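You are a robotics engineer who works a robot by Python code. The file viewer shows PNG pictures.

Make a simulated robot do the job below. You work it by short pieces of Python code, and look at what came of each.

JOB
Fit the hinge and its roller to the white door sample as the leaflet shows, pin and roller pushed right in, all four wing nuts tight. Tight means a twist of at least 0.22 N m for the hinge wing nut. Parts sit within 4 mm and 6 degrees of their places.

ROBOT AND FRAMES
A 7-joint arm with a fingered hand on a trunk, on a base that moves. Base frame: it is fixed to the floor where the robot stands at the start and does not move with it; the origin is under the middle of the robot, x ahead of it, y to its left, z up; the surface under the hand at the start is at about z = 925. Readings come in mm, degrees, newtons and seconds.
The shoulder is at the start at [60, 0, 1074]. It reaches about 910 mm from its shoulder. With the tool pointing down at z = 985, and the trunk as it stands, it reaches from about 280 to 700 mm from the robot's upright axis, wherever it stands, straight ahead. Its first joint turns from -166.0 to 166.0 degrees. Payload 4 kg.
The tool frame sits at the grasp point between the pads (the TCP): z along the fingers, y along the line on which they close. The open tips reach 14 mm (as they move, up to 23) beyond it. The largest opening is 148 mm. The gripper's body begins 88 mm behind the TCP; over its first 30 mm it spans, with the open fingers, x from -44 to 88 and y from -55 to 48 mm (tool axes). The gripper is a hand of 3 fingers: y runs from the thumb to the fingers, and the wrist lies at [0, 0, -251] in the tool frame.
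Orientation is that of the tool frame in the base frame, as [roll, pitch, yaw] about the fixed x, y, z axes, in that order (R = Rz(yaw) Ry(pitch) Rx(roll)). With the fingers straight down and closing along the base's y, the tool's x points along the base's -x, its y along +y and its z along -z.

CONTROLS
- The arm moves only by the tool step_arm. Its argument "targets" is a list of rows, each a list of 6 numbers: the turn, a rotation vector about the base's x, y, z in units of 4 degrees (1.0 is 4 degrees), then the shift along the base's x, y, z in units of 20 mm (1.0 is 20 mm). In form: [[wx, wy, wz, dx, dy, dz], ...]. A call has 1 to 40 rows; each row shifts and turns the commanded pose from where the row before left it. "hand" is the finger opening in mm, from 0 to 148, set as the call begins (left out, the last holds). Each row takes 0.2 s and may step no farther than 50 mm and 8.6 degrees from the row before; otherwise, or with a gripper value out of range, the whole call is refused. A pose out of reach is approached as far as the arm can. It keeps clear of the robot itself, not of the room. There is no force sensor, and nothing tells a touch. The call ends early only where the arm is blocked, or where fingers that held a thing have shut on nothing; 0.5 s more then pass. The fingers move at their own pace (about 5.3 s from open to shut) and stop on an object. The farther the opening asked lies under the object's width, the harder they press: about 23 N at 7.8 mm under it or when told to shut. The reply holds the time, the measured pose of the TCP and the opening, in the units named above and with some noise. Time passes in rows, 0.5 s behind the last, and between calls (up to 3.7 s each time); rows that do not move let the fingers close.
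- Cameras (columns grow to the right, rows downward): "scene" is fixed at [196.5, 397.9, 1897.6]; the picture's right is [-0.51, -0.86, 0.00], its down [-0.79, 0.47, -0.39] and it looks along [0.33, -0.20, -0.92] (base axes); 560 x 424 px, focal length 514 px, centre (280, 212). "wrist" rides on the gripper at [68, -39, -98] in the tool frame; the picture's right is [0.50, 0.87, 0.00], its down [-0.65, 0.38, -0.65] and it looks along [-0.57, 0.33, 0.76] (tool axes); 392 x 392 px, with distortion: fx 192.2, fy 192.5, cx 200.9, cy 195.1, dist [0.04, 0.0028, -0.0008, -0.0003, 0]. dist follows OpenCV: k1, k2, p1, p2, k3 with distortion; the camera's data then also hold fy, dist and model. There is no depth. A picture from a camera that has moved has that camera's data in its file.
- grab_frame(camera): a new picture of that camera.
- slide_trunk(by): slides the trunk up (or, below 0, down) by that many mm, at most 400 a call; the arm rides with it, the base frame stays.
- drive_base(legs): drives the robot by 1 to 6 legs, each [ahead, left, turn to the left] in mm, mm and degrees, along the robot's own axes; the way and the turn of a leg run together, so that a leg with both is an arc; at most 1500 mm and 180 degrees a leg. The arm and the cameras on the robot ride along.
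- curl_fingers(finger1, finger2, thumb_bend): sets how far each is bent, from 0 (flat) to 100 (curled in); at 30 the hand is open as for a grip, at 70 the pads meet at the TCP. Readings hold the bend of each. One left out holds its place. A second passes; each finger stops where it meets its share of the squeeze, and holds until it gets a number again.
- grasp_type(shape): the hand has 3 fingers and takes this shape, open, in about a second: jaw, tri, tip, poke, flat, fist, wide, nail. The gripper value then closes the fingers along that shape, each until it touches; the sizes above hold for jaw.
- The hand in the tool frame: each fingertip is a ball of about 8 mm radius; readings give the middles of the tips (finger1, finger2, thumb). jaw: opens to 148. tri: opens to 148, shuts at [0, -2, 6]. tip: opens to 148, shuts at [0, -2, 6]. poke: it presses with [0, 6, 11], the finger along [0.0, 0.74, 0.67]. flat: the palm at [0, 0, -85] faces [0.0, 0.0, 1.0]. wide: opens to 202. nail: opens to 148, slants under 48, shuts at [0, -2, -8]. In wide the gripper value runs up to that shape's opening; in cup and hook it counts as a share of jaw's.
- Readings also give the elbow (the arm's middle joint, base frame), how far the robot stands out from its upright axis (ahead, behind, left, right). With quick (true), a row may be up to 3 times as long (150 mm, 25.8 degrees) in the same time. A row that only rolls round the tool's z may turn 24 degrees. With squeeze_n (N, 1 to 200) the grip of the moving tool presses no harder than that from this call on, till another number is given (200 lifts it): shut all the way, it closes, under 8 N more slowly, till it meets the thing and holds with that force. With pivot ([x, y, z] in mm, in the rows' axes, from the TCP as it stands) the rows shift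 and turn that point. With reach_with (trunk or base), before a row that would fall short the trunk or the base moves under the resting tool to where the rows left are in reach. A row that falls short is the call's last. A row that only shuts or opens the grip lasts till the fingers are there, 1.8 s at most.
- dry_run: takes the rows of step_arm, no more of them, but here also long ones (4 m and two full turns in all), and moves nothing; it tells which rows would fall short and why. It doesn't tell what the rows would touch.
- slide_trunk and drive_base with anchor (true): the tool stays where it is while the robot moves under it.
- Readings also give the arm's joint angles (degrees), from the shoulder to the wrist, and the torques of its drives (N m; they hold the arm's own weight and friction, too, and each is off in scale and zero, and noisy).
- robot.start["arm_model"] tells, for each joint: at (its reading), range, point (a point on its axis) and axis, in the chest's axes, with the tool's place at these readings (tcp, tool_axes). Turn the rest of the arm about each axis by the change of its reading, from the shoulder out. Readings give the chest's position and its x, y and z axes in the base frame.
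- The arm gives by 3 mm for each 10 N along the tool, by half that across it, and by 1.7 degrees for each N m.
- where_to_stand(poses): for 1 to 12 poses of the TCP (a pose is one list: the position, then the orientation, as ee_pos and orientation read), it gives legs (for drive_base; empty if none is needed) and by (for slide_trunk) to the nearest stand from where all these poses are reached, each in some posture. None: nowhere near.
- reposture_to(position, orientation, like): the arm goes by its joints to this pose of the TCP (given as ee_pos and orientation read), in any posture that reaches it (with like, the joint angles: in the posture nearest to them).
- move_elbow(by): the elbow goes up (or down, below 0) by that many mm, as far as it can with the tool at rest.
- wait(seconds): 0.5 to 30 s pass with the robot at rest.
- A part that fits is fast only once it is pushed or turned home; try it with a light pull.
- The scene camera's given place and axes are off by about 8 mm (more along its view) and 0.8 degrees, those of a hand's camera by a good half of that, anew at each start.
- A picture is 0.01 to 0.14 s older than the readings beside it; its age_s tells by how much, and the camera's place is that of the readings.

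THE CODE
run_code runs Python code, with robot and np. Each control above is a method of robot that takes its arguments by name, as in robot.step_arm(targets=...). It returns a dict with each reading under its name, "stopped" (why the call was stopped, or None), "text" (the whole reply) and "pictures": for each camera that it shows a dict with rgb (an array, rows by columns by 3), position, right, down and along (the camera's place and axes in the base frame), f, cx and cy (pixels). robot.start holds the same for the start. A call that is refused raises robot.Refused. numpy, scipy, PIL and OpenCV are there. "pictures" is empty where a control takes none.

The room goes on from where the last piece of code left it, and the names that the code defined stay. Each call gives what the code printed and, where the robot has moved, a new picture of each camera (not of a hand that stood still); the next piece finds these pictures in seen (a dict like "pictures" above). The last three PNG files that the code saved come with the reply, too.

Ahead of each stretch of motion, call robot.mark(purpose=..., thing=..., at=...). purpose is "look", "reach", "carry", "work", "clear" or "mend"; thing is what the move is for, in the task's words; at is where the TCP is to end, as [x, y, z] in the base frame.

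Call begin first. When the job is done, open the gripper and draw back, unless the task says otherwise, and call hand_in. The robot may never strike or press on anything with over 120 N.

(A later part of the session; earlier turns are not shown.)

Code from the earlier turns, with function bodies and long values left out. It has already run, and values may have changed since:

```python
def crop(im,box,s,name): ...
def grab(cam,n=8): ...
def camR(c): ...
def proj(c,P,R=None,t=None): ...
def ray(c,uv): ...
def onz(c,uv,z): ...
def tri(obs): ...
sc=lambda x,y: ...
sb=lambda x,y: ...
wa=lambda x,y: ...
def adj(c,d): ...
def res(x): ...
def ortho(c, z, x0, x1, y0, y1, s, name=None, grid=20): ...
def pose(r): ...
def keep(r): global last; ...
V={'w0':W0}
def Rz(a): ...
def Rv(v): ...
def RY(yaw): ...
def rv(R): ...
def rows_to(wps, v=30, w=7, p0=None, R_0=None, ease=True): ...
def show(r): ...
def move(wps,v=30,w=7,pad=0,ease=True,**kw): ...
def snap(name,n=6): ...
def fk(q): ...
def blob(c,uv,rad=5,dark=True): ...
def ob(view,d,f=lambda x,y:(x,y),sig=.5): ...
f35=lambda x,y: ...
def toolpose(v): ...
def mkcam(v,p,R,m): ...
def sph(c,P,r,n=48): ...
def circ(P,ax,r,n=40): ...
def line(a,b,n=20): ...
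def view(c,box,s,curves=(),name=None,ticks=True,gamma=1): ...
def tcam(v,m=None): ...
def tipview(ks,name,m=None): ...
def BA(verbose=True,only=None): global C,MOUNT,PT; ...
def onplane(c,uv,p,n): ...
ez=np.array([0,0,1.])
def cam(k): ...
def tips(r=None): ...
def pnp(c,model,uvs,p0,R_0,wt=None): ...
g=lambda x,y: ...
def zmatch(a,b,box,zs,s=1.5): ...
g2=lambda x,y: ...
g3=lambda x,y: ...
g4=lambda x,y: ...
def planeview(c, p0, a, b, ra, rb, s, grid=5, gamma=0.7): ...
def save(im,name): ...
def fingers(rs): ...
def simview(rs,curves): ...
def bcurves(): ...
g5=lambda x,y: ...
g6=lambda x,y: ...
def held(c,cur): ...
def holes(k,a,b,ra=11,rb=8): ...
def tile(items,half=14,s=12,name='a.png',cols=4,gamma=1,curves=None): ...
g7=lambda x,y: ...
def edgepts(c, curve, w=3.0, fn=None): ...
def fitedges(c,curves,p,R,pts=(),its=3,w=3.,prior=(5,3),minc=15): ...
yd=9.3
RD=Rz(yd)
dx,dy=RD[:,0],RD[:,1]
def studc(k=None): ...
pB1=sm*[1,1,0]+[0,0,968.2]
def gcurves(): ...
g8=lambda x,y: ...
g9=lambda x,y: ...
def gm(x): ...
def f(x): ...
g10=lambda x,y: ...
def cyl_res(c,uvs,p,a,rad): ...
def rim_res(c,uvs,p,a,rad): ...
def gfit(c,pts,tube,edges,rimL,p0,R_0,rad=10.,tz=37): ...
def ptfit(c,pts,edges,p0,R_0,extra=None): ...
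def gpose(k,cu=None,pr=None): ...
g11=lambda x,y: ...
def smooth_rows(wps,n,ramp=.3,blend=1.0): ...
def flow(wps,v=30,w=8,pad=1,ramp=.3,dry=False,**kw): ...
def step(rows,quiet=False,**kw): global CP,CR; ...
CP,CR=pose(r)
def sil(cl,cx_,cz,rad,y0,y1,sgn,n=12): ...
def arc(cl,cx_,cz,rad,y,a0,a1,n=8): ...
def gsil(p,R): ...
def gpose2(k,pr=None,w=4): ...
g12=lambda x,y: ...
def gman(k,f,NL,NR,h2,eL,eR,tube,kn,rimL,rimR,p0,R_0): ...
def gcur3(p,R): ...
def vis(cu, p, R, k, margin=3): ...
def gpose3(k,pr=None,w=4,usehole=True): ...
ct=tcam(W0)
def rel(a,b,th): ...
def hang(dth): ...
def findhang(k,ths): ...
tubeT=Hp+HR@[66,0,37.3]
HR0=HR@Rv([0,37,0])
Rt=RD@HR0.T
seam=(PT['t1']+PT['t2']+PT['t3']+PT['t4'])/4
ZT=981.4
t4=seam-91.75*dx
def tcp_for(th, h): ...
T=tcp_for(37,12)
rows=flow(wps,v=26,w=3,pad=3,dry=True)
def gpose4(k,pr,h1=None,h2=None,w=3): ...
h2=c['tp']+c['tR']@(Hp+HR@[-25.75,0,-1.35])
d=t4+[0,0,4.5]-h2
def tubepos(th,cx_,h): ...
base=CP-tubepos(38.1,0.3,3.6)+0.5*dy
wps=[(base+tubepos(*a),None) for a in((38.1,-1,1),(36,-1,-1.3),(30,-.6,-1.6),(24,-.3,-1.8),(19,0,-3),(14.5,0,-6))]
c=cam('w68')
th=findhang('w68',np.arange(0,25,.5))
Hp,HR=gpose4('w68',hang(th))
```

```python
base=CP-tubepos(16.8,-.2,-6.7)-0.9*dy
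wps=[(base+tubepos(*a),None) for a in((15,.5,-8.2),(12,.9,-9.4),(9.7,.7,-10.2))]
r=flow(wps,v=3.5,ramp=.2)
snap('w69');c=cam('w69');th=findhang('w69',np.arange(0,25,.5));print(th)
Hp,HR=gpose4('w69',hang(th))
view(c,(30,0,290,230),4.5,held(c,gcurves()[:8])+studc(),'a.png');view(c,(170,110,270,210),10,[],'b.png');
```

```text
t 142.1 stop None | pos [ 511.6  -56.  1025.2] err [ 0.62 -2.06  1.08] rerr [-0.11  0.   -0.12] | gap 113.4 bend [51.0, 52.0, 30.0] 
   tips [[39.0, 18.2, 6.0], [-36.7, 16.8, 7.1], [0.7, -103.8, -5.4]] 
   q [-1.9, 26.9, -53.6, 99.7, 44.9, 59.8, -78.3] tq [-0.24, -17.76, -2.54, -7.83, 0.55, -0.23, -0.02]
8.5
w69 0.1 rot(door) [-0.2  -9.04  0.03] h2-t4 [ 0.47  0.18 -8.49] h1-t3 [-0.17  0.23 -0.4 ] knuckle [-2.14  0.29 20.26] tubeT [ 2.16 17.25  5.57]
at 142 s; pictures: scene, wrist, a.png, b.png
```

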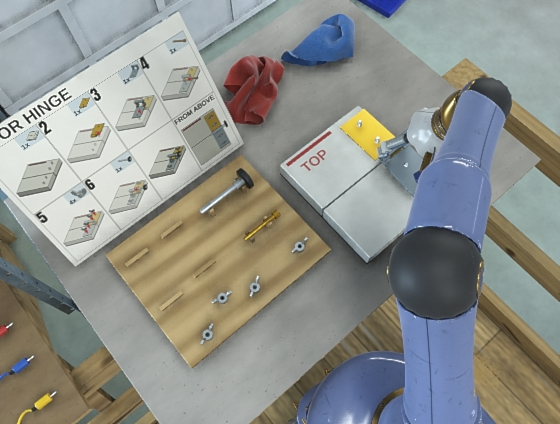

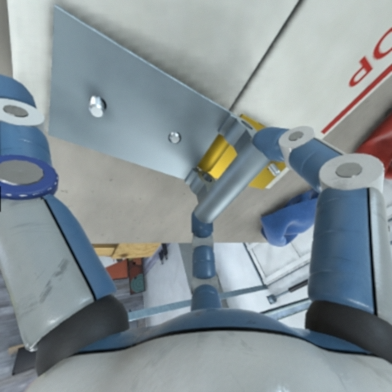

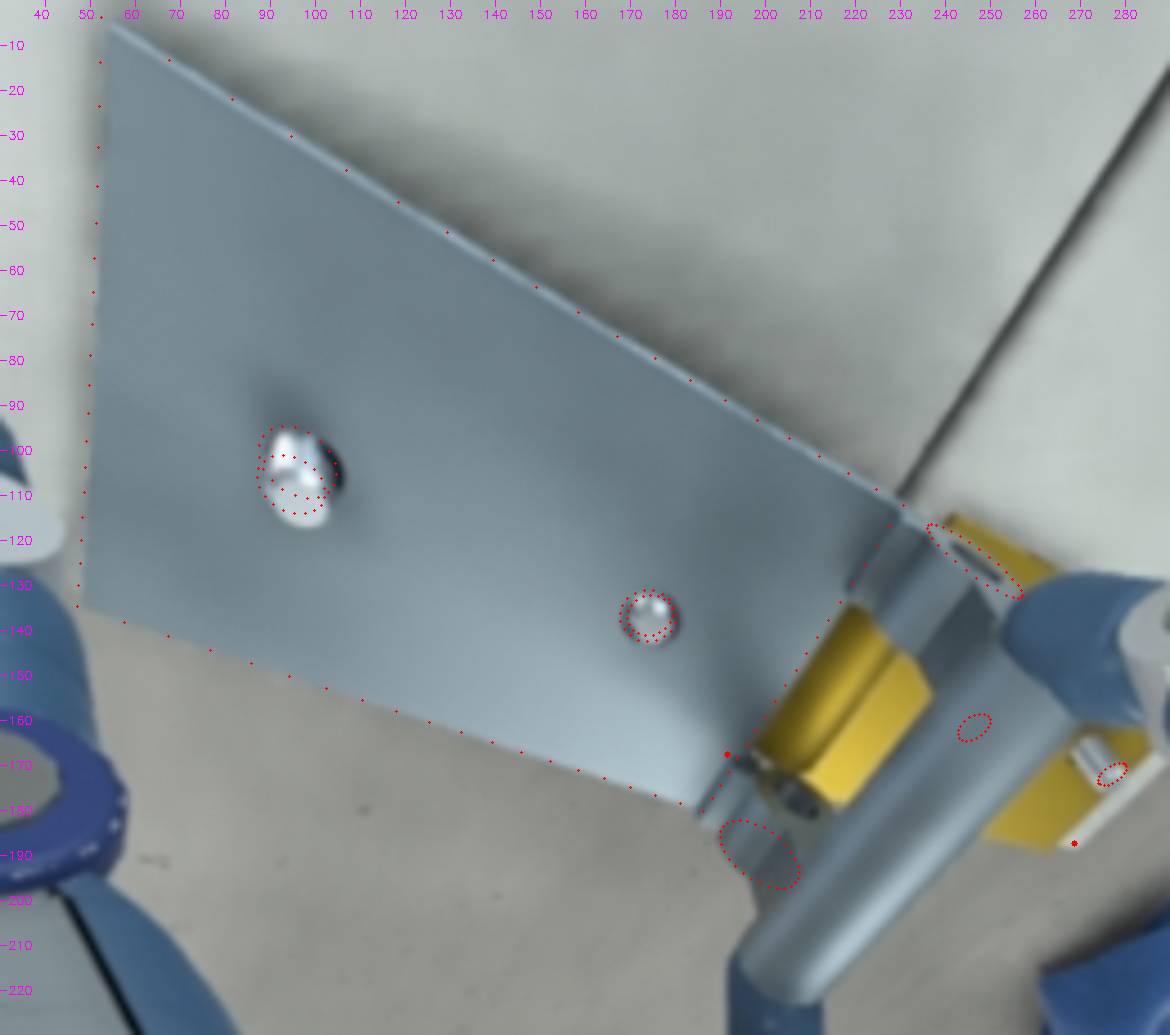

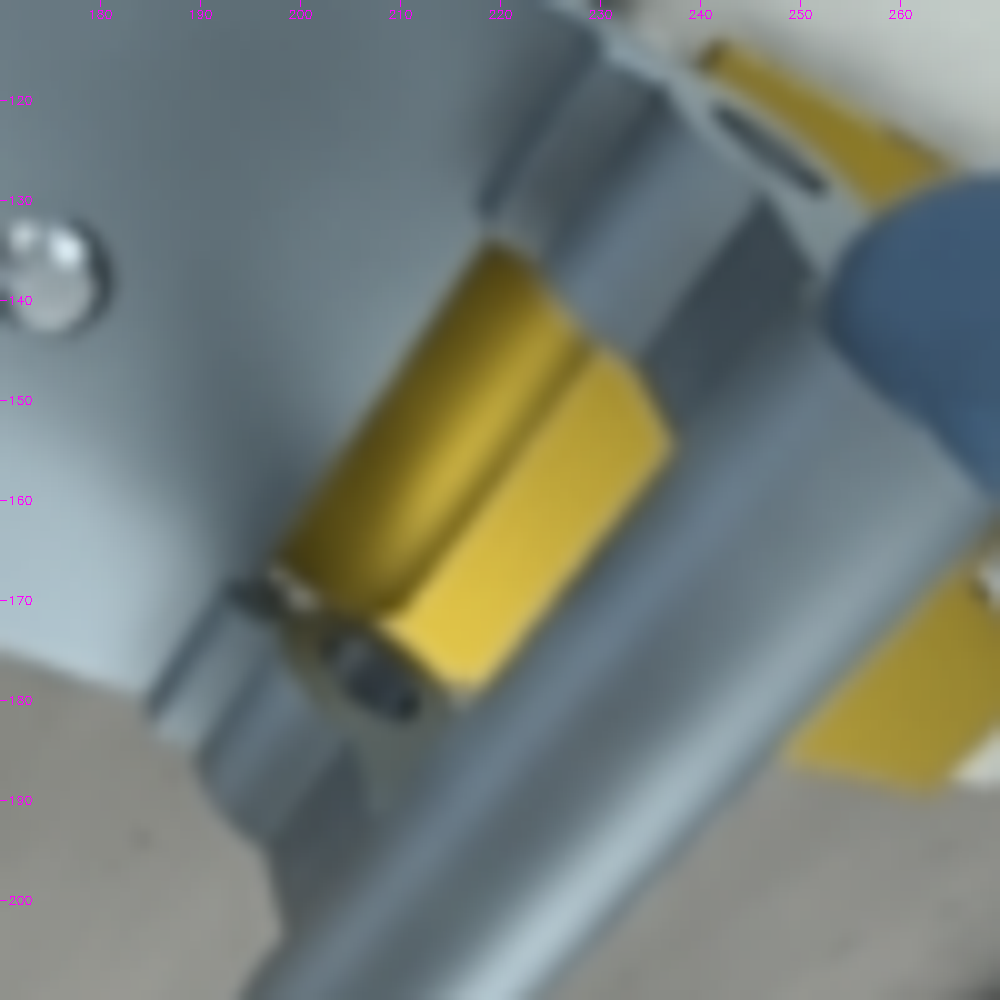

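```python
base=CP-tubepos(9.04,.5,-8.5)+[0,0,.5]
h2f=lambda th:-13.4+22*np.sin(np.radians(th))
wps=[(base+tubepos(t,0,h2f(t)),None) for t in(8,6.2)]
r=flow(wps,v=2.5,ramp=.2)
snap('w70');c=cam('w70');th=findhang('w70',np.arange(0,25,.5));print(th)
Hp,HR=gpose4('w70',hang(th))
view(c,(150,100,280,220),8,[],'b.png');
```

```text
t 143.0 stop None | pos [ 512.6  -54.8 1018.3] err [-0.36 -1.18  0.46] rerr [-0.1  -0.1  -0.12] | gap 113.4 bend [51.0, 52.0, 30.0] 
   tips [[39.0, 18.2, 6.0], [-36.7, 16.8, 7.1], [0.7, -103.8, -5.4]] 
   q [-1.5, 27.5, -53.0, 100.0, 45.6, 59.1, -78.7] tq [-0.13, -17.15, -2.91, -6.75, 0.4, -0.21, -0.06]
6.0
w70 0.1 rot(door) [-0.28 -6.09  0.09] h2-t4 [ -0.47   0.59 -10.74] h1-t3 [-0.76  0.69 -5.27] knuckle [-1.98  0.81 13.4 ] tubeT [ 2.2  17.54  5.47]
at 143 s; pictures: scene, wrist, b.png
```

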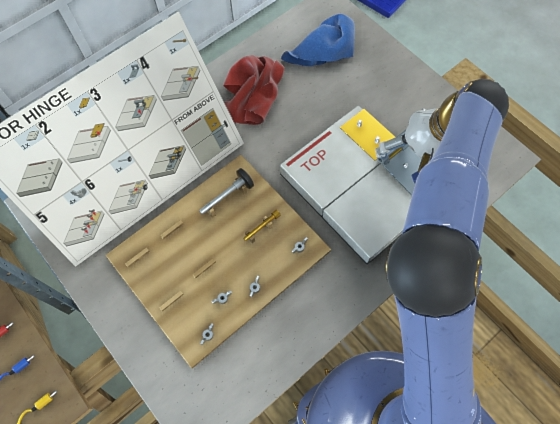

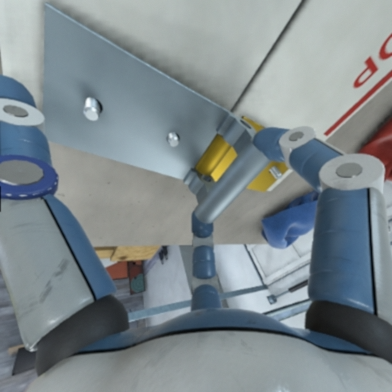

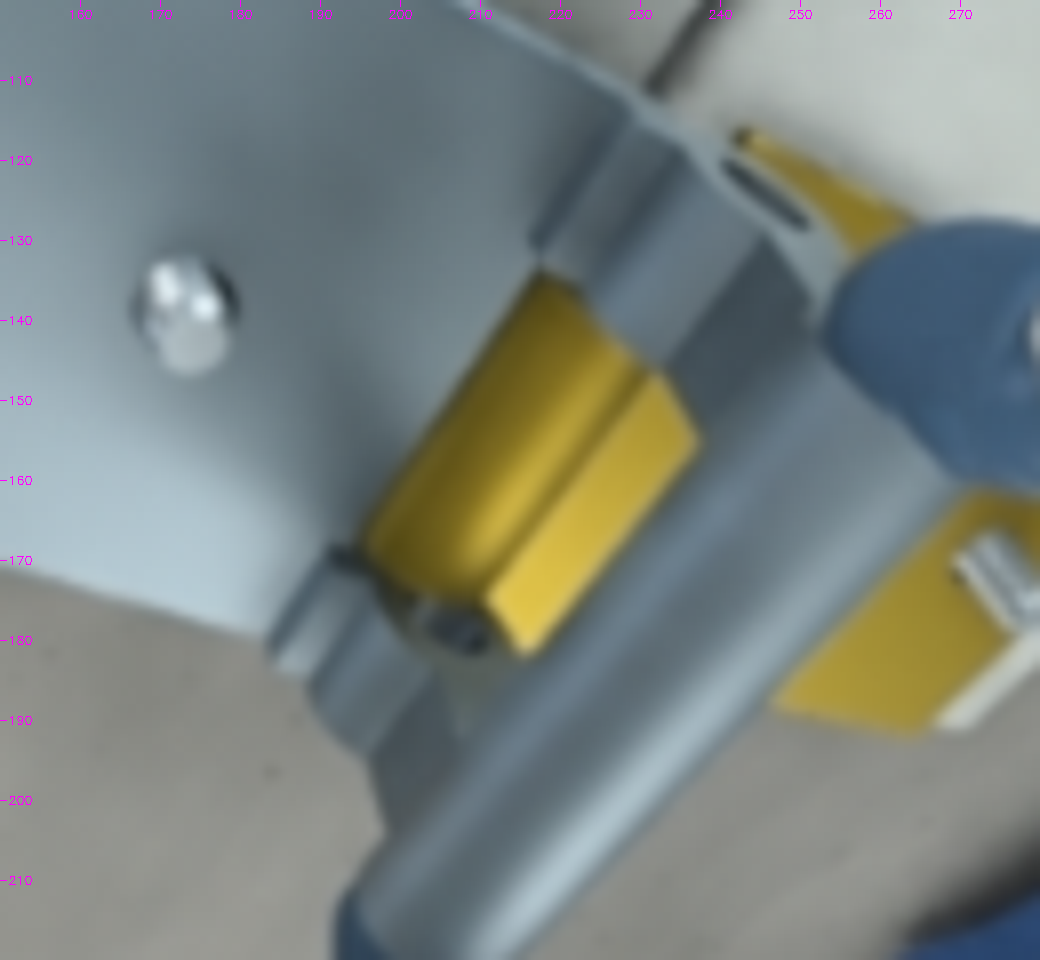

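```python
base=CP-tubepos(6.1,-.2,-10.8)-.3*dy
wps=[(base+tubepos(t,0,h2f(t)-dz),None) for t,dz in((3,0),(0,.8))]
r=flow(wps,v=3.5,ramp=.2)
snap('w71');c=cam('w71')
Hp,HR=gpose4('w71',hang(0))
view(c,(20,0,290,230),4,[],'a.png');
```

```text
t 144.3 stop None | pos [ 518.9  -55.9 1007. ] err [ 1.13 -2.77  2.09] rerr [-0.46 -0.36 -0.22] | gap 113.5 bend [51.0, 53.0, 30.0] 
   tips [[39.0, 18.2, 6.0], [-35.8, 16.9, 6.5], [0.7, -103.8, -5.4]] 
   q [-0.8, 28.7, -51.8, 100.4, 47.0, 57.6, -79.7] tq [-0.54, -14.98, -1.42, -5.35, 0.54, -0.24, -0.05]
w71 0.09 rot(door) [-0.5  -0.29 -0.17] h2-t4 [  0.09  -0.59 -12.75] h1-t3 [  0.08  -0.74 -12.49] knuckle [ 0.04 -0.77  2.17] tubeT [ 2.1  17.63  5.45]
at 144 s; pictures: scene, wrist, a.png
```

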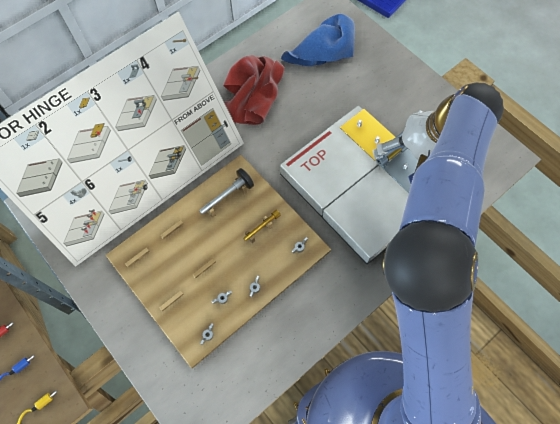

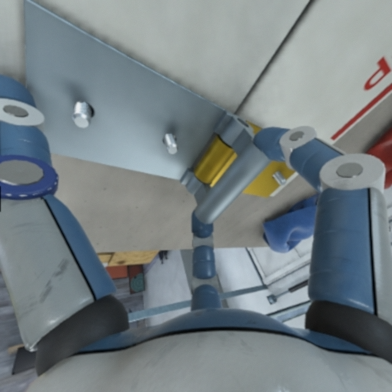

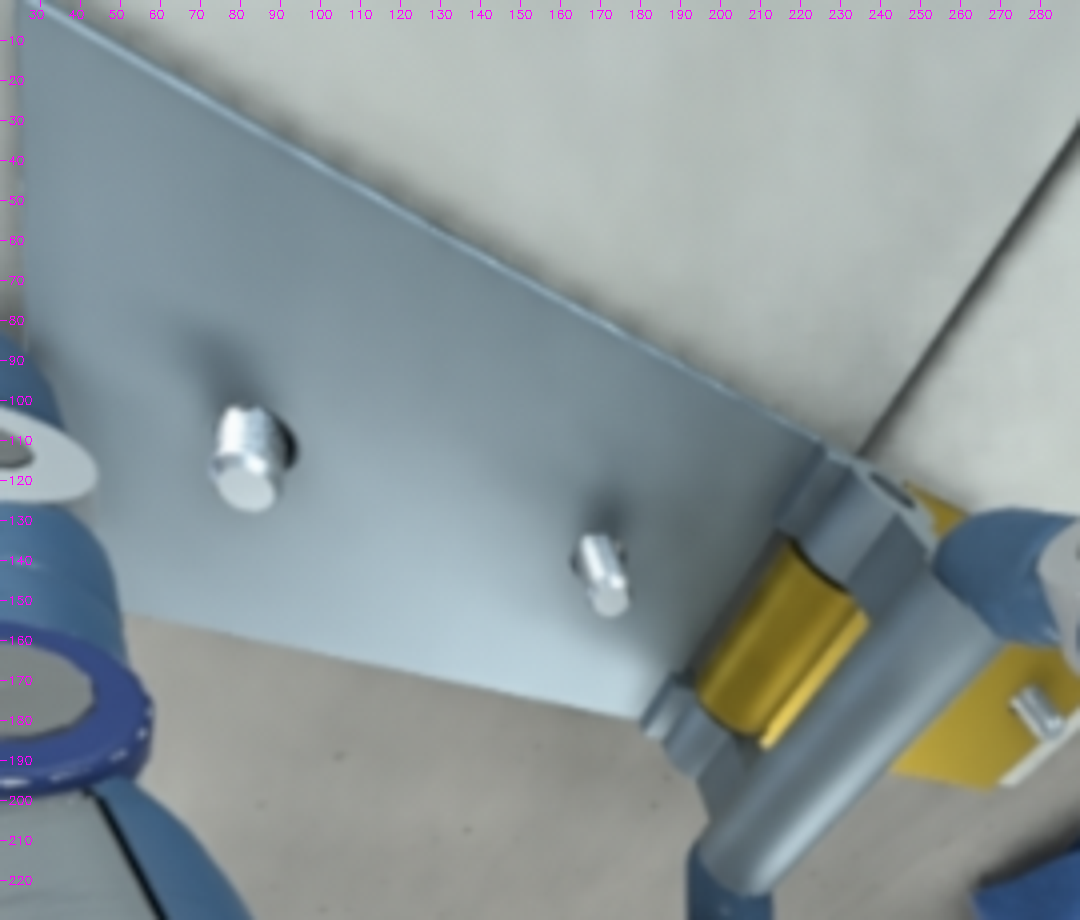

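```python
robot.mark(purpose='clear',thing='grey hinge leaf',at=(CP+[0,0,40]).tolist())
r=step([[0,0,0,0,-.03,.05]],quiet=True)
r=keep(robot.curl_fingers(finger1=42,finger2=42));show(r)
snap('w72')
r=flow([(CP+[-4,0,40],None)],v=18,pad=0)
snap('w73');c=cam('w73');pG=seam-66*dx;pG[2]=969.5;RG=RD.copy()
view(c,(20,0,330,250),3.5,[pG+cu@RD.T for cu in gcurves()[:8]]+studc()+[pB1+[0,0,1.3]+cu@RD.T for cu in bcurves()],'a.png')
print('pin tip',tri([(C['w2'],f35(621,437)),(cam('w12'),g9(1080,228)),(cam('w18'),g2(670,787)),(C['s'],sb(772,497)),(cam('w64'),f35(380,843))]))
print('pin head',tri([(C['w2'],f35(327,292)),(cam('w18'),g2(809,877)),(C['s'],sb(932,370)),(cam('w19'),g2(759,968)),(C['w1'],(130+305/5,90+418/5))]))
save(ortho(C['w2'],959,505,575,195,310,9,grid=10),'b.png')
```

```text
t 145.9 stop None | pos [ 517.8  -56.1 1005.1] err [ 0.03 -2.37 -0.81] rerr [-0.1  -0.1  -0.22] | gap 126.1 bend [42.0, 42.0, 30.0] 
   tips [[53.3, 29.1, 5.6], [-52.8, 29.3, 5.4], [-0.1, -101.7, -4.6]] 
   q [-0.5, 28.9, -51.6, 100.2, 47.0, 57.9, -79.6] tq [-0.78, -15.78, -2.55, -6.59, 0.37, -0.05, -0.03]
t 147.0 stop None | pos [ 515.6  -56.1 1046.4] err [ 1.83 -2.37  0.49] rerr [-0.08 -0.2  -0.22] | gap 125.0 bend [42.0, 42.0, 28.0] 
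   tips [[52.2, 30.3, 6.0], [-51.9, 30.9, 6.5], [0.5, -100.1, -4.0]] 
   q [-1.9, 25.6, -53.5, 97.2, 42.7, 62.0, -75.4] tq [0.02, -15.38, -2.18, -6.85, 0.4, -0.07, -0.08]
pin tip (array([536.54, 292.58, 958.59]), [np.float64(0.7), np.float64(0.6), np.float64(0.9), np.float64(0.4), np.float64(0.5)])
pin head (array([549.75, 213.38, 959.25]), [np.float64(1.3), np.float64(2.9), np.float64(0.9), np.float64(1.4), np.float64(2.1)])
at 147 s; pictures: scene, wrist, a.png, b.png
```

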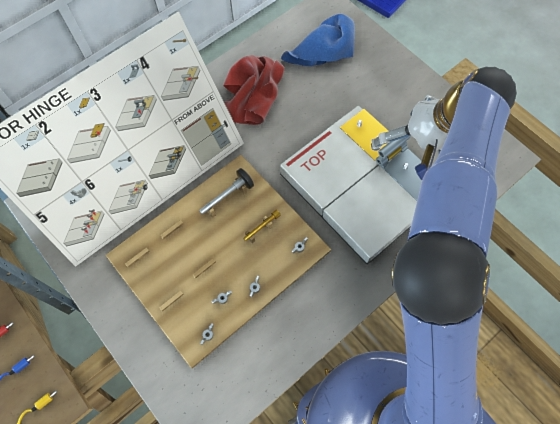

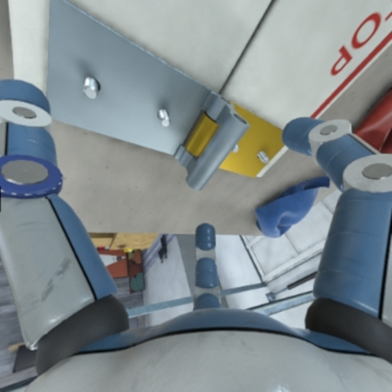

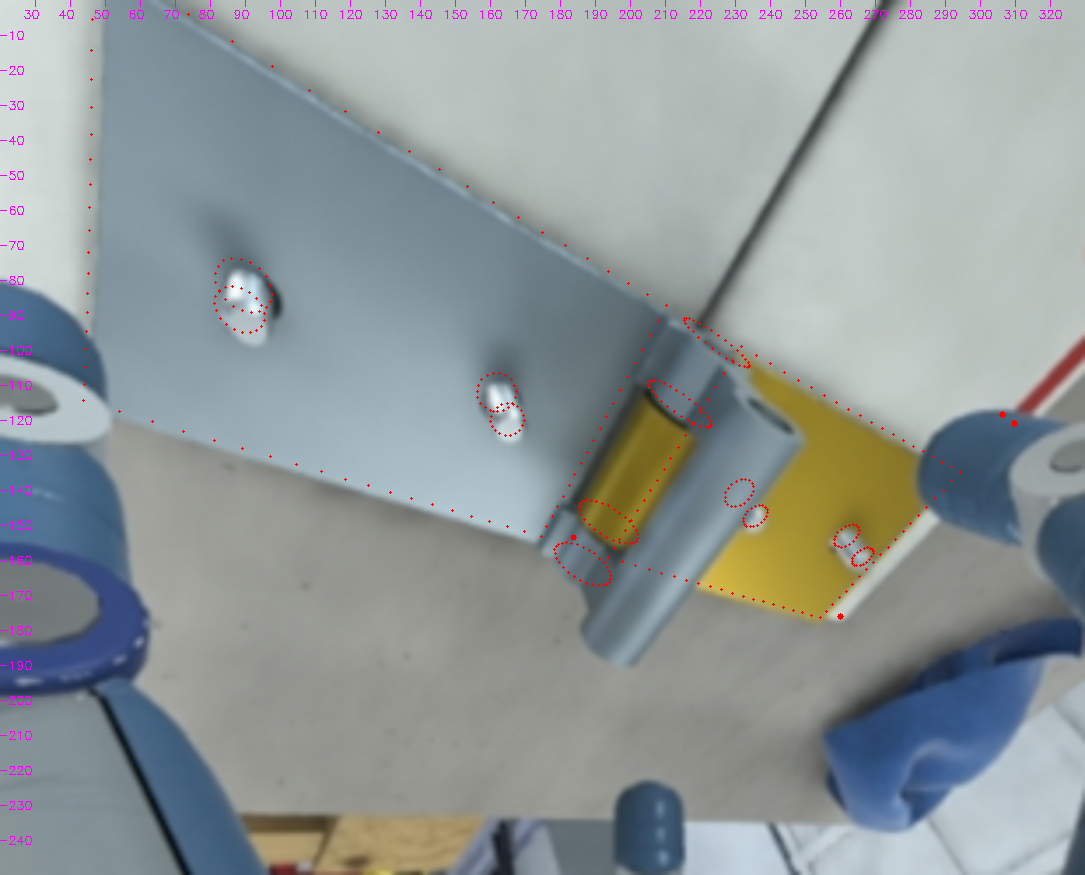

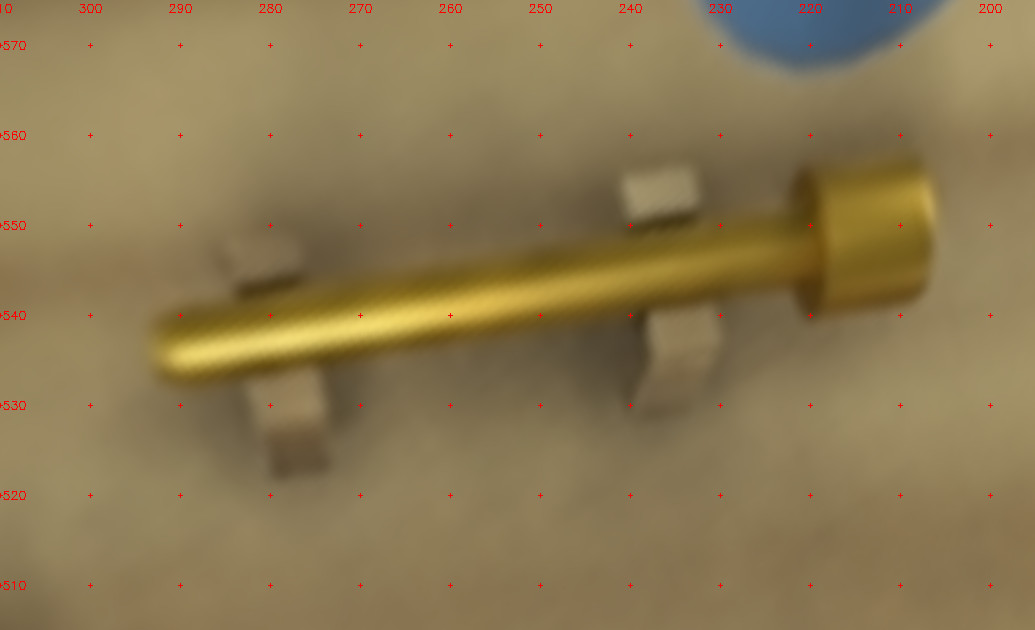

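```python
def pcurves(): return [circ([0,0,0],[0,1,0],8,24),circ([0,-12.3,0],[0,1,0],8,24),circ([0,73.5,0],[0,1,0],3.2,12),line([4,0,0],[4,71,0]),line([-4,0,0],[-4,71,0])]
ims=[]
for dyaw in (0,5,10):
    Rt=RY(dyaw);pt=np.array([0,-3.4,0])-6*Rt[:,2]
    cu=[(x-pt)@Rt for x in pcurves()+[circ([0,77,0],[0,1,0],9.3),circ([0,77,29.3],[0,1,0],9.3)]]
    ims.append(view(tcam(V['w14']),(180,140,340,300),3,cu))
save(np.hstack(ims),'a.png')
pS=np.array([548.2,220.3,958.8]);ypin=9.2;RPn=Rz(ypin)
G=pS+RPn@[0,-4.5,6]
rows=flow([(CP+[0,40,15],None),(G+[0,-40,75],RY(5)),(G+[0,0,28],RY(ypin+6))],v=30,w=8.4,dry=True)
```

```text
19 every row is in reach
fingertips at the last pose, as now bent (base frame): [[492.0, 230.0, 987.0], [592.0, 257.0, 987.0], [576.0, 118.0, 997.0]]
at 147 s; pictures: scene, wrist, a.png
```

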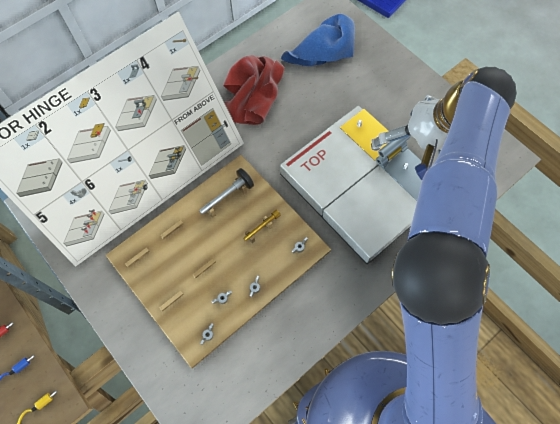

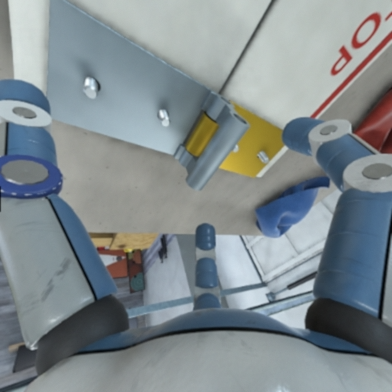

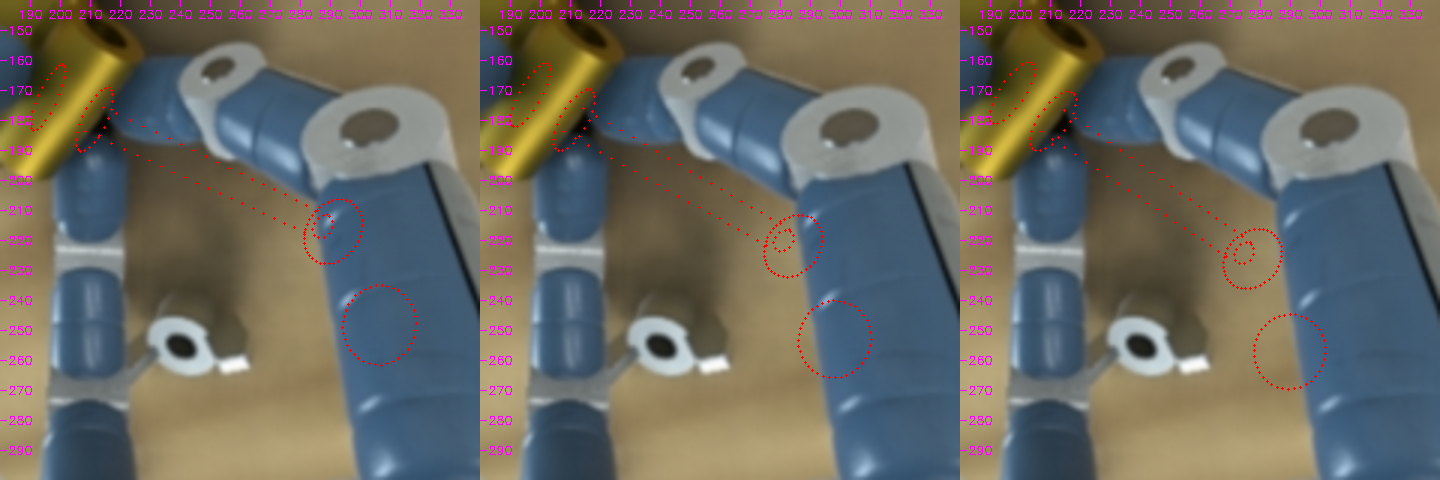

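```python
robot.mark(purpose='reach',thing='hinge pin',at=G.tolist())
off=np.array([1.1,-1.6,-.2])
r=flow([(CP+[0,40,15],None),(G+[0,-40,75],RY(5)),(G-off+[0,0,26],RY(ypin+7))],v=30,w=8.4,hand=21,pad=3)
snap('w74');c=cam('w74');print((tips()-pS)@RPn)
view(c,(110,90,330,280),5,[pS+cu@RPn.T for cu in pcurves()]+[sph(c,t,8) for t in tips()],'a.png');
```

```text
t 151.3 stop None | pos [549.6 216.5 991.2] err [ 1.78 -0.96  0.2 ] rerr [ 0.32 -0.01  0.1 ] | gap 20.9 bend [65.0, 64.0, 64.0] 
   tips [[16.2, 8.8, 6.1], [-15.2, 8.8, 6.1], [0.9, -17.8, 6.2]] 
   q [-25.8, 26.4, -33.2, 96.2, 16.3, 62.3, -118.5] tq [-0.29, -18.45, -1.7, -6.56, 0.01, -0.05, -0.05]
[[-16.38   2.79  26.32]
 [ 14.78   6.67  26.37]
 [  2.09 -21.72  26.11]]
at 151 s; pictures: scene, wrist, a.png
```

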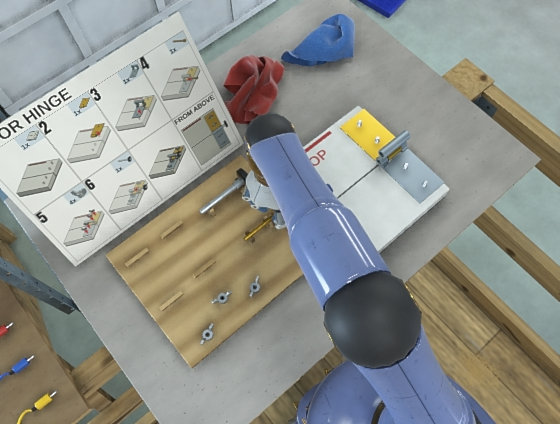

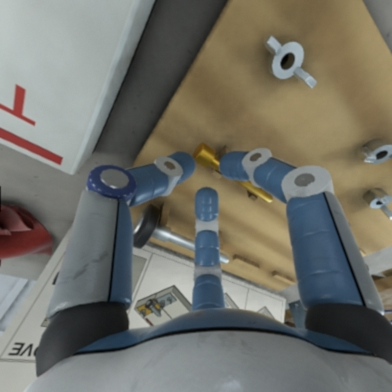

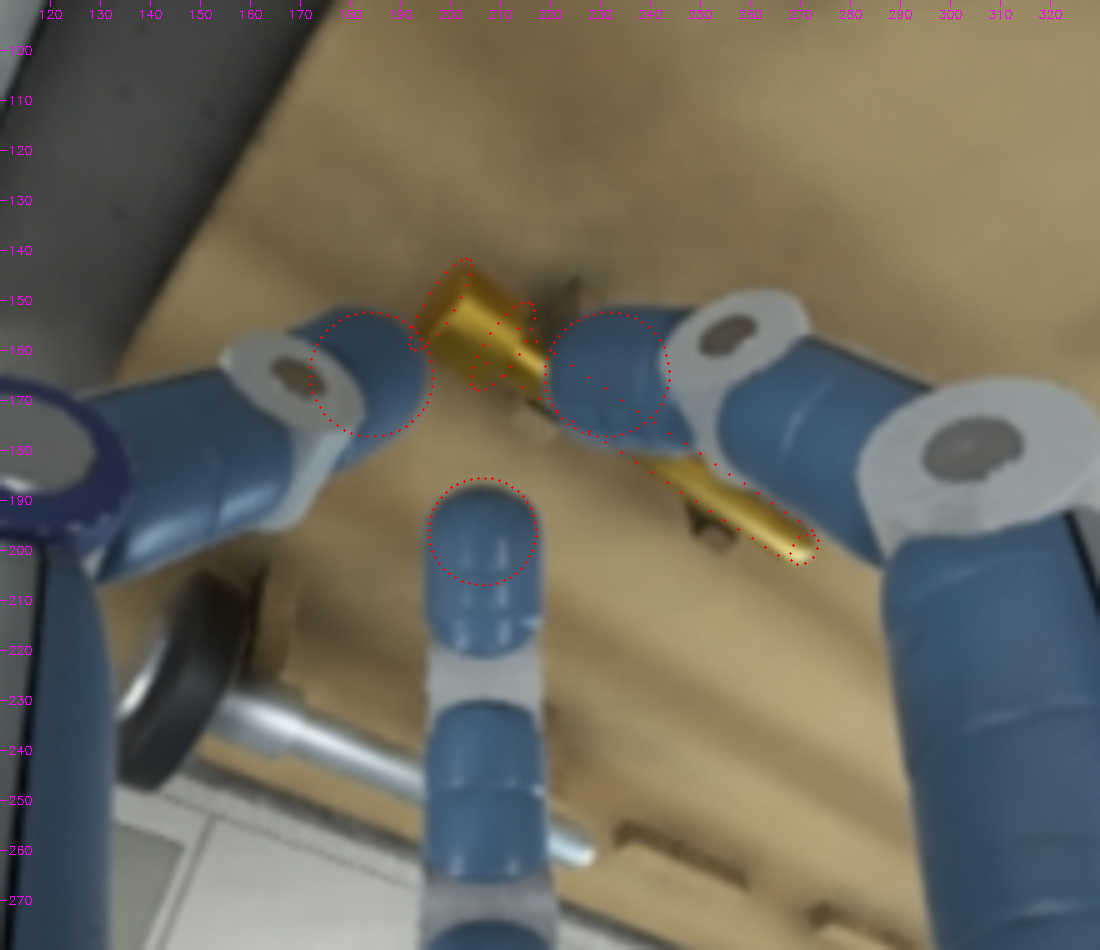

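```python
c=cam('w74')
cur=[pS+cu@RPn.T for cu in pcurves()]
view(c,(0,0,392,392),2.6,cur,'a.png')
s=grab('scene',6); cs=dict(C['s']); cs['rgb']=s['rgb']
view(cs,(0,0,560,424),2,(),'b.png')
```

```text
at 151 s; pictures: a.png, b.png
```

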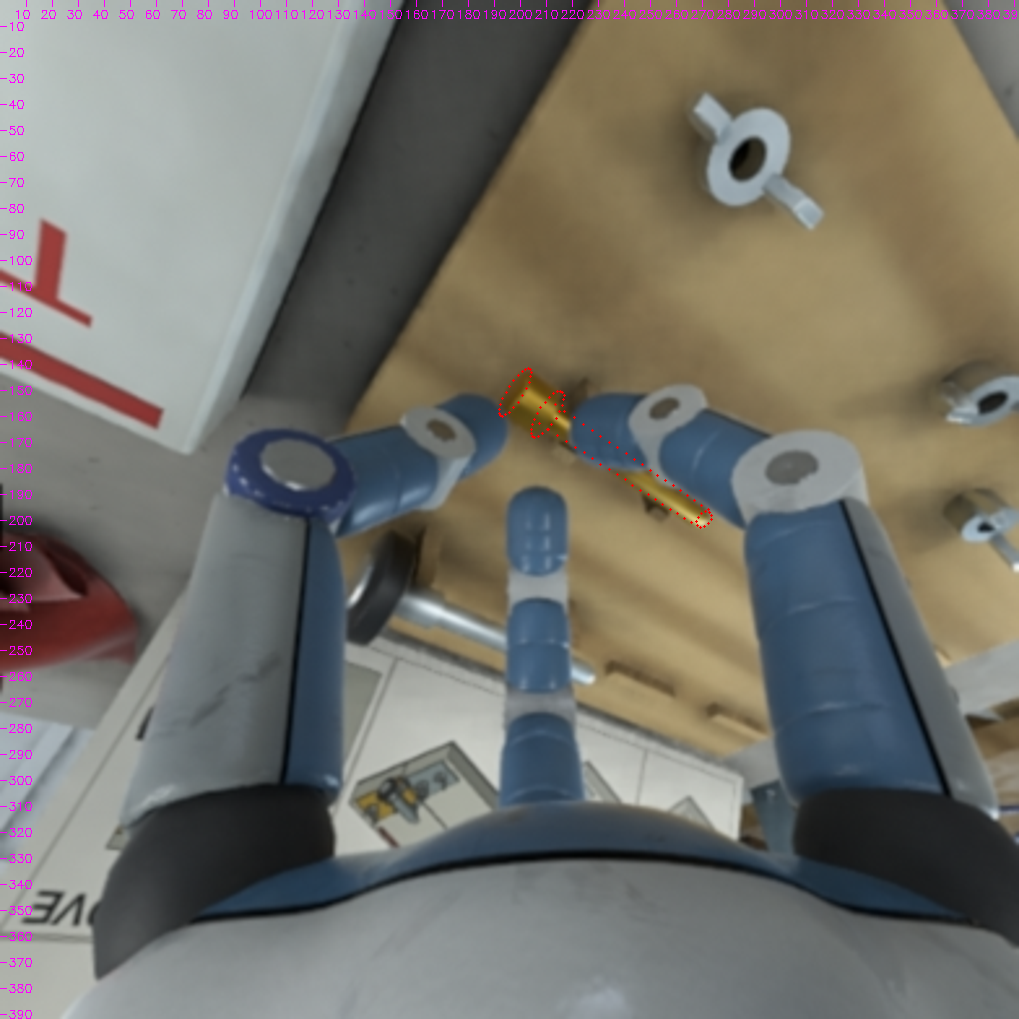

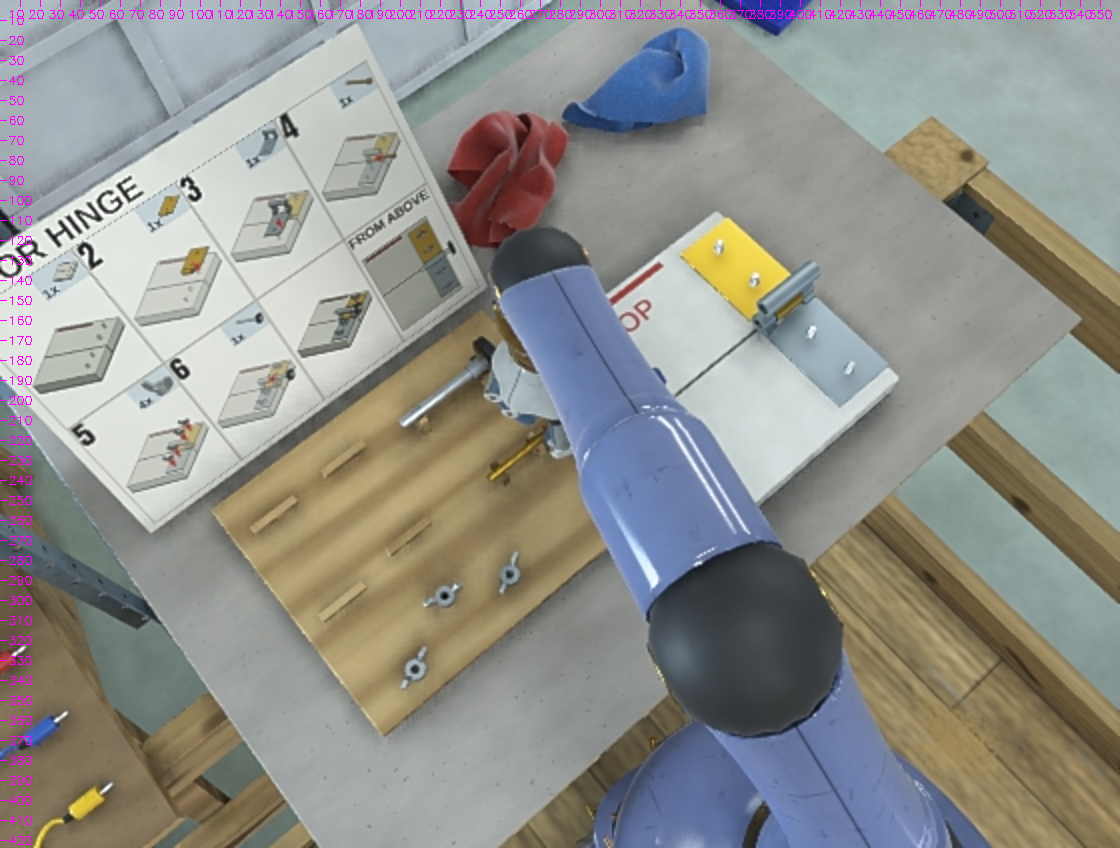

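```python
G=pS+RPn@np.array([0,-4.5,6]); off=np.array([1.4,-1.3,0.1])
print(G,G-off)
robot.mark(purpose='reach',thing='hinge pin',at=[float(x) for x in G])
r=flow([(G-off,None)],v=10,pad=0)
print((tips()-pS)@RPn)
snap('w75'); c=cam('w75'); view(c,(130,120,330,280),5,cur,'a.png')
```

```text
[548.92 215.86 964.8 ] [547.52 217.16 964.7 ]
t 152.6 stop None | pos [549.4 216.3 964.4] err [ 1.88 -0.86 -0.3 ] rerr [ 0.32 -0.01 -0.1 ] | gap 20.7 bend [65.0, 65.0, 64.0] 
   tips [[16.2, 8.8, 6.1], [-15.8, 8.2, 6.8], [0.9, -17.8, 6.2]] 
   q [-26.4, 28.6, -34.2, 98.5, 18.8, 58.7, -120.6] tq [-1.04, -18.52, -1.44, -5.42, 0.06, 0.17, -0.04]
[[-16.59   2.68  -0.48]
 [ 15.25   5.94  -1.13]
 [  1.8  -21.89  -0.69]]
at 153 s; pictures: scene, wrist, a.png
```

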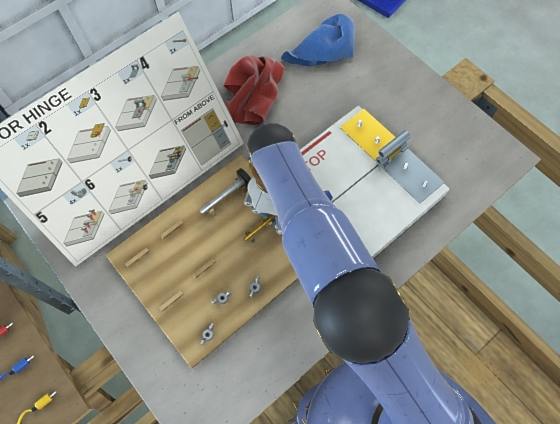

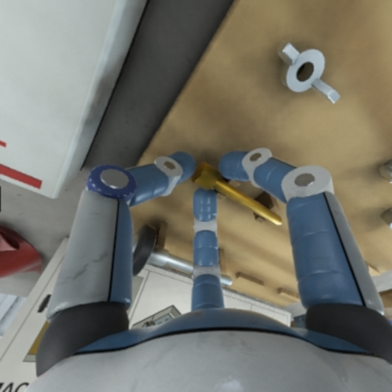

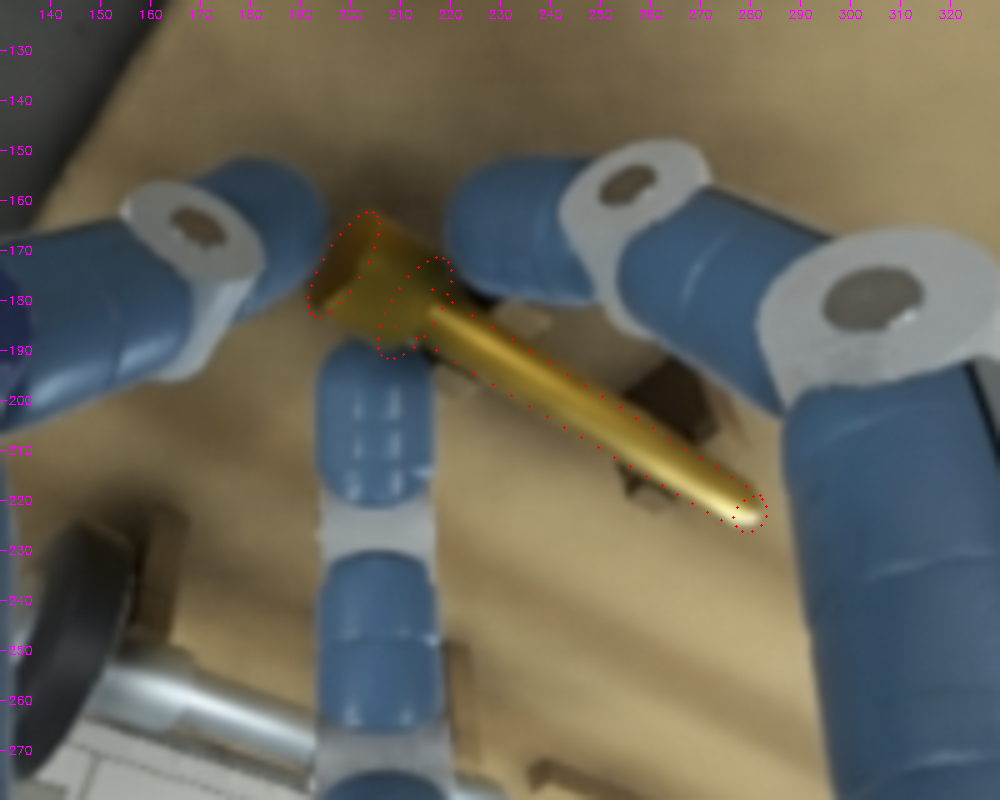

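```python
r=step([[0]*6]*1,hand=5,squeeze_n=7.8)
print((tips()-pS)@RPn)
snap('w76'); c=cam('w76'); view(c,(130,120,330,280),5,cur,'a.png')
```

```text
t 153.5 stop None | pos [549.1 216.6 963.9] err [ 1.58 -0.56 -0.8 ] rerr [0.41 0.02 0.  ] | gap 12.6 bend [67.0, 66.0, 67.0] 
   tips [[12.2, 7.0, 5.9], [-14.3, 5.9, 6.6], [0.1, -13.4, 6.1]] 
   q [-26.5, 28.6, -34.2, 98.6, 18.8, 58.5, -120.6] tq [-0.59, -17.65, -1.45, -5.59, 0.11, 0.22, -0.08]
[[-12.66   1.71  -0.77]
 [ 13.78   3.85  -1.43]
 [  1.84 -17.06  -1.09]]
at 154 s; pictures: scene, wrist, a.png
```

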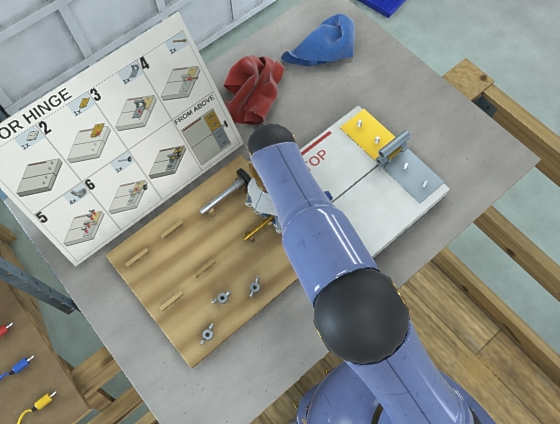

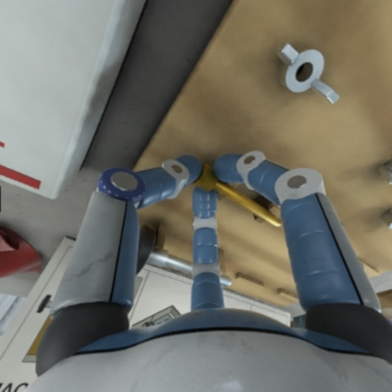

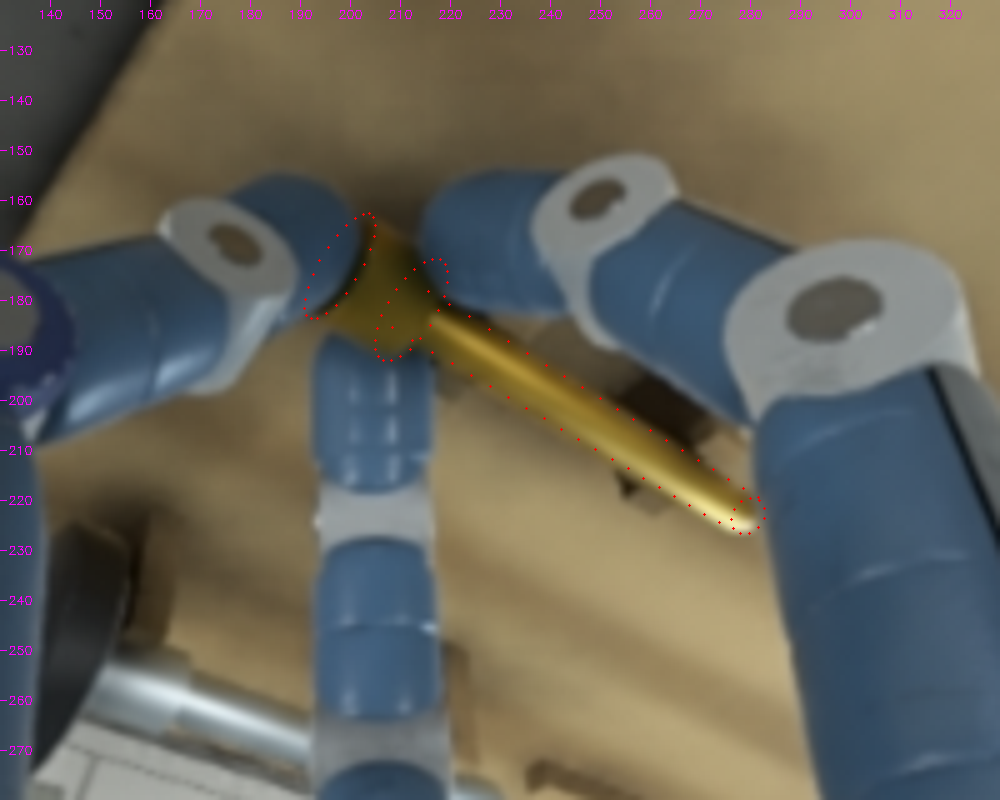

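```python
c=cam('w76'); Hp=(pS-c['tp'])@c['tR']; HR=c['tR'].T@RPn
robot.mark(purpose='carry',thing='hinge pin',at=[float(x) for x in seam[:2]-dy[:2]*120]+[985.])
r=step([[0]*6,[0,0,0,0,0,.1],[0,0,0,0,0,.2],[0,0,0,0,0,.25]],squeeze_n=12)
snap('w77'); c=cam('w77'); view(c,(130,120,330,280),5,held(c,pcurves()),'a.png')
```

```text
t 154.6 stop None | pos [547.6 215.8 976.6] err [ 0.08 -1.36  0.9 ] rerr [ 0.22 -0.04  0.1 ] | gap 12.9 bend [67.0, 66.0, 67.0] 
   tips [[12.2, 7.0, 5.9], [-14.3, 5.9, 6.6], [0.1, -13.4, 6.1]] 
   q [-26.6, 27.7, -34.4, 97.8, 18.0, 60.1, -120.1] tq [-0.31, -17.54, -1.83, -6.76, 0.03, 0.02, -0.04]
at 155 s; pictures: scene, wrist, a.png
```

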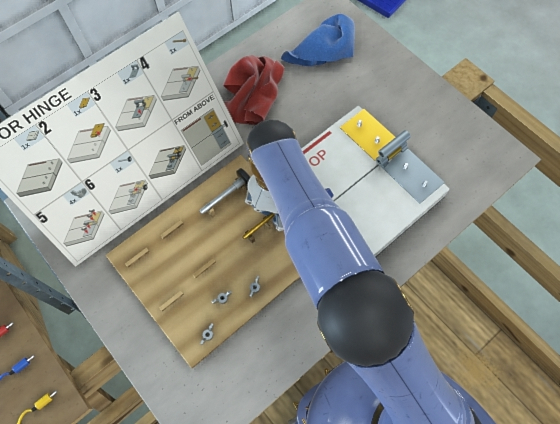

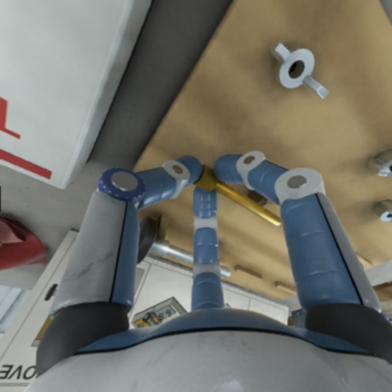

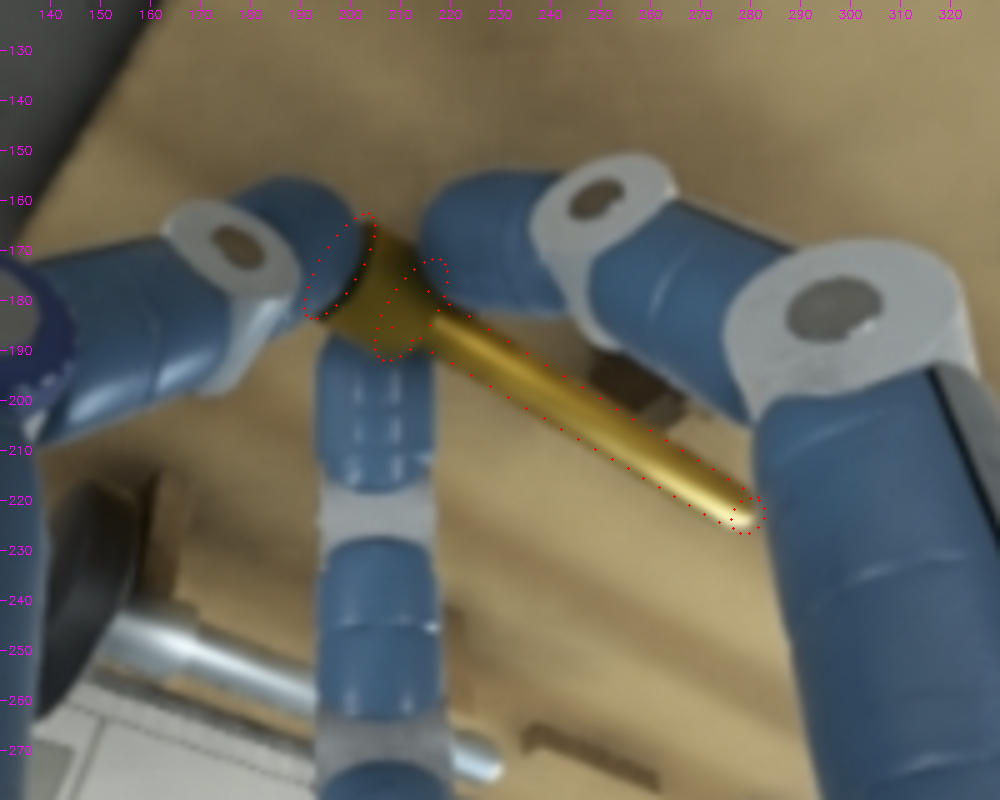

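```python
print(seam,dx,dy)
KF=np.r_[seam[:2]-34.3*dy[:2],978.0]
def pin_tcp(gap,dz=0,R=None):
    R=CR if R is None else R
    return KF-(73.5+gap)*np.r_[dy[:2],0]+dz*ez-R@Hp
T0=pin_tcp(25,15)
print(T0)
wps=[(CP+[0,-10,60],None),(np.r_[(CP[:2]*.6+T0[:2]*.4),1052],None),(pin_tcp(10,66),None),(pin_tcp(25,45),None),(T0,None)]
rows=flow(wps,v=35,dry=True)
am=robot.start['arm_model']; print(am)
```

```text
[536.18 -49.2  981.16] [0.99 0.16 0.  ] [-0.16  0.99  0.  ]
[ 558.32 -184.45  997.66]
23 every row is in reach
fingertips at the last pose, as now bent (base frame): [[546.0, -182.0, 992.0], [571.0, -176.0, 992.0], [563.0, -198.0, 992.0]]
{'at': [-8.24, -4.42, -5.48, 98.9, -0.42, 85.47, -87.24], 'range': [[-164.0, 164.0], [-84.0, 118.0], [-147.0, 147.0], [2.0, 147.0], [-164.0, 164.0], [-115.0, 115.0], [-172.0, 172.0]], 'point': [[60.0, -0.1, -161.7], [60.0, -0.1, 0.2], [52.3, -1.2, 100.9], [70.7, -2.1, 338.6], [176.6, 2.9, 366.9], [395.6, 13.6, 349.6], [395.6, 13.6, 279.6]], 'axis': [[0.0, 0.0001, -1.0], [-0.1433, 0.9897, 0.0001], [-0.0763, -0.0111, 0.997], [-0.0484, 0.9988, 0.0074], [0.9957, 0.0489, -0.0785], [-0.049, 0.9988, 0.0001], [0.0005, 0.0001, -1.0]], 'slides': [False, False, False, False, False, False, False], 'tcp': [395.7, 13.6, 98.9], 'tool_axes': [[-1.0, -0.0008, -0.0005], [-0.0008, 1.0, 0.0001], [0.0005, 0.0001, -1.0]]}
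at 155 s; pictures: scene, wrist
```

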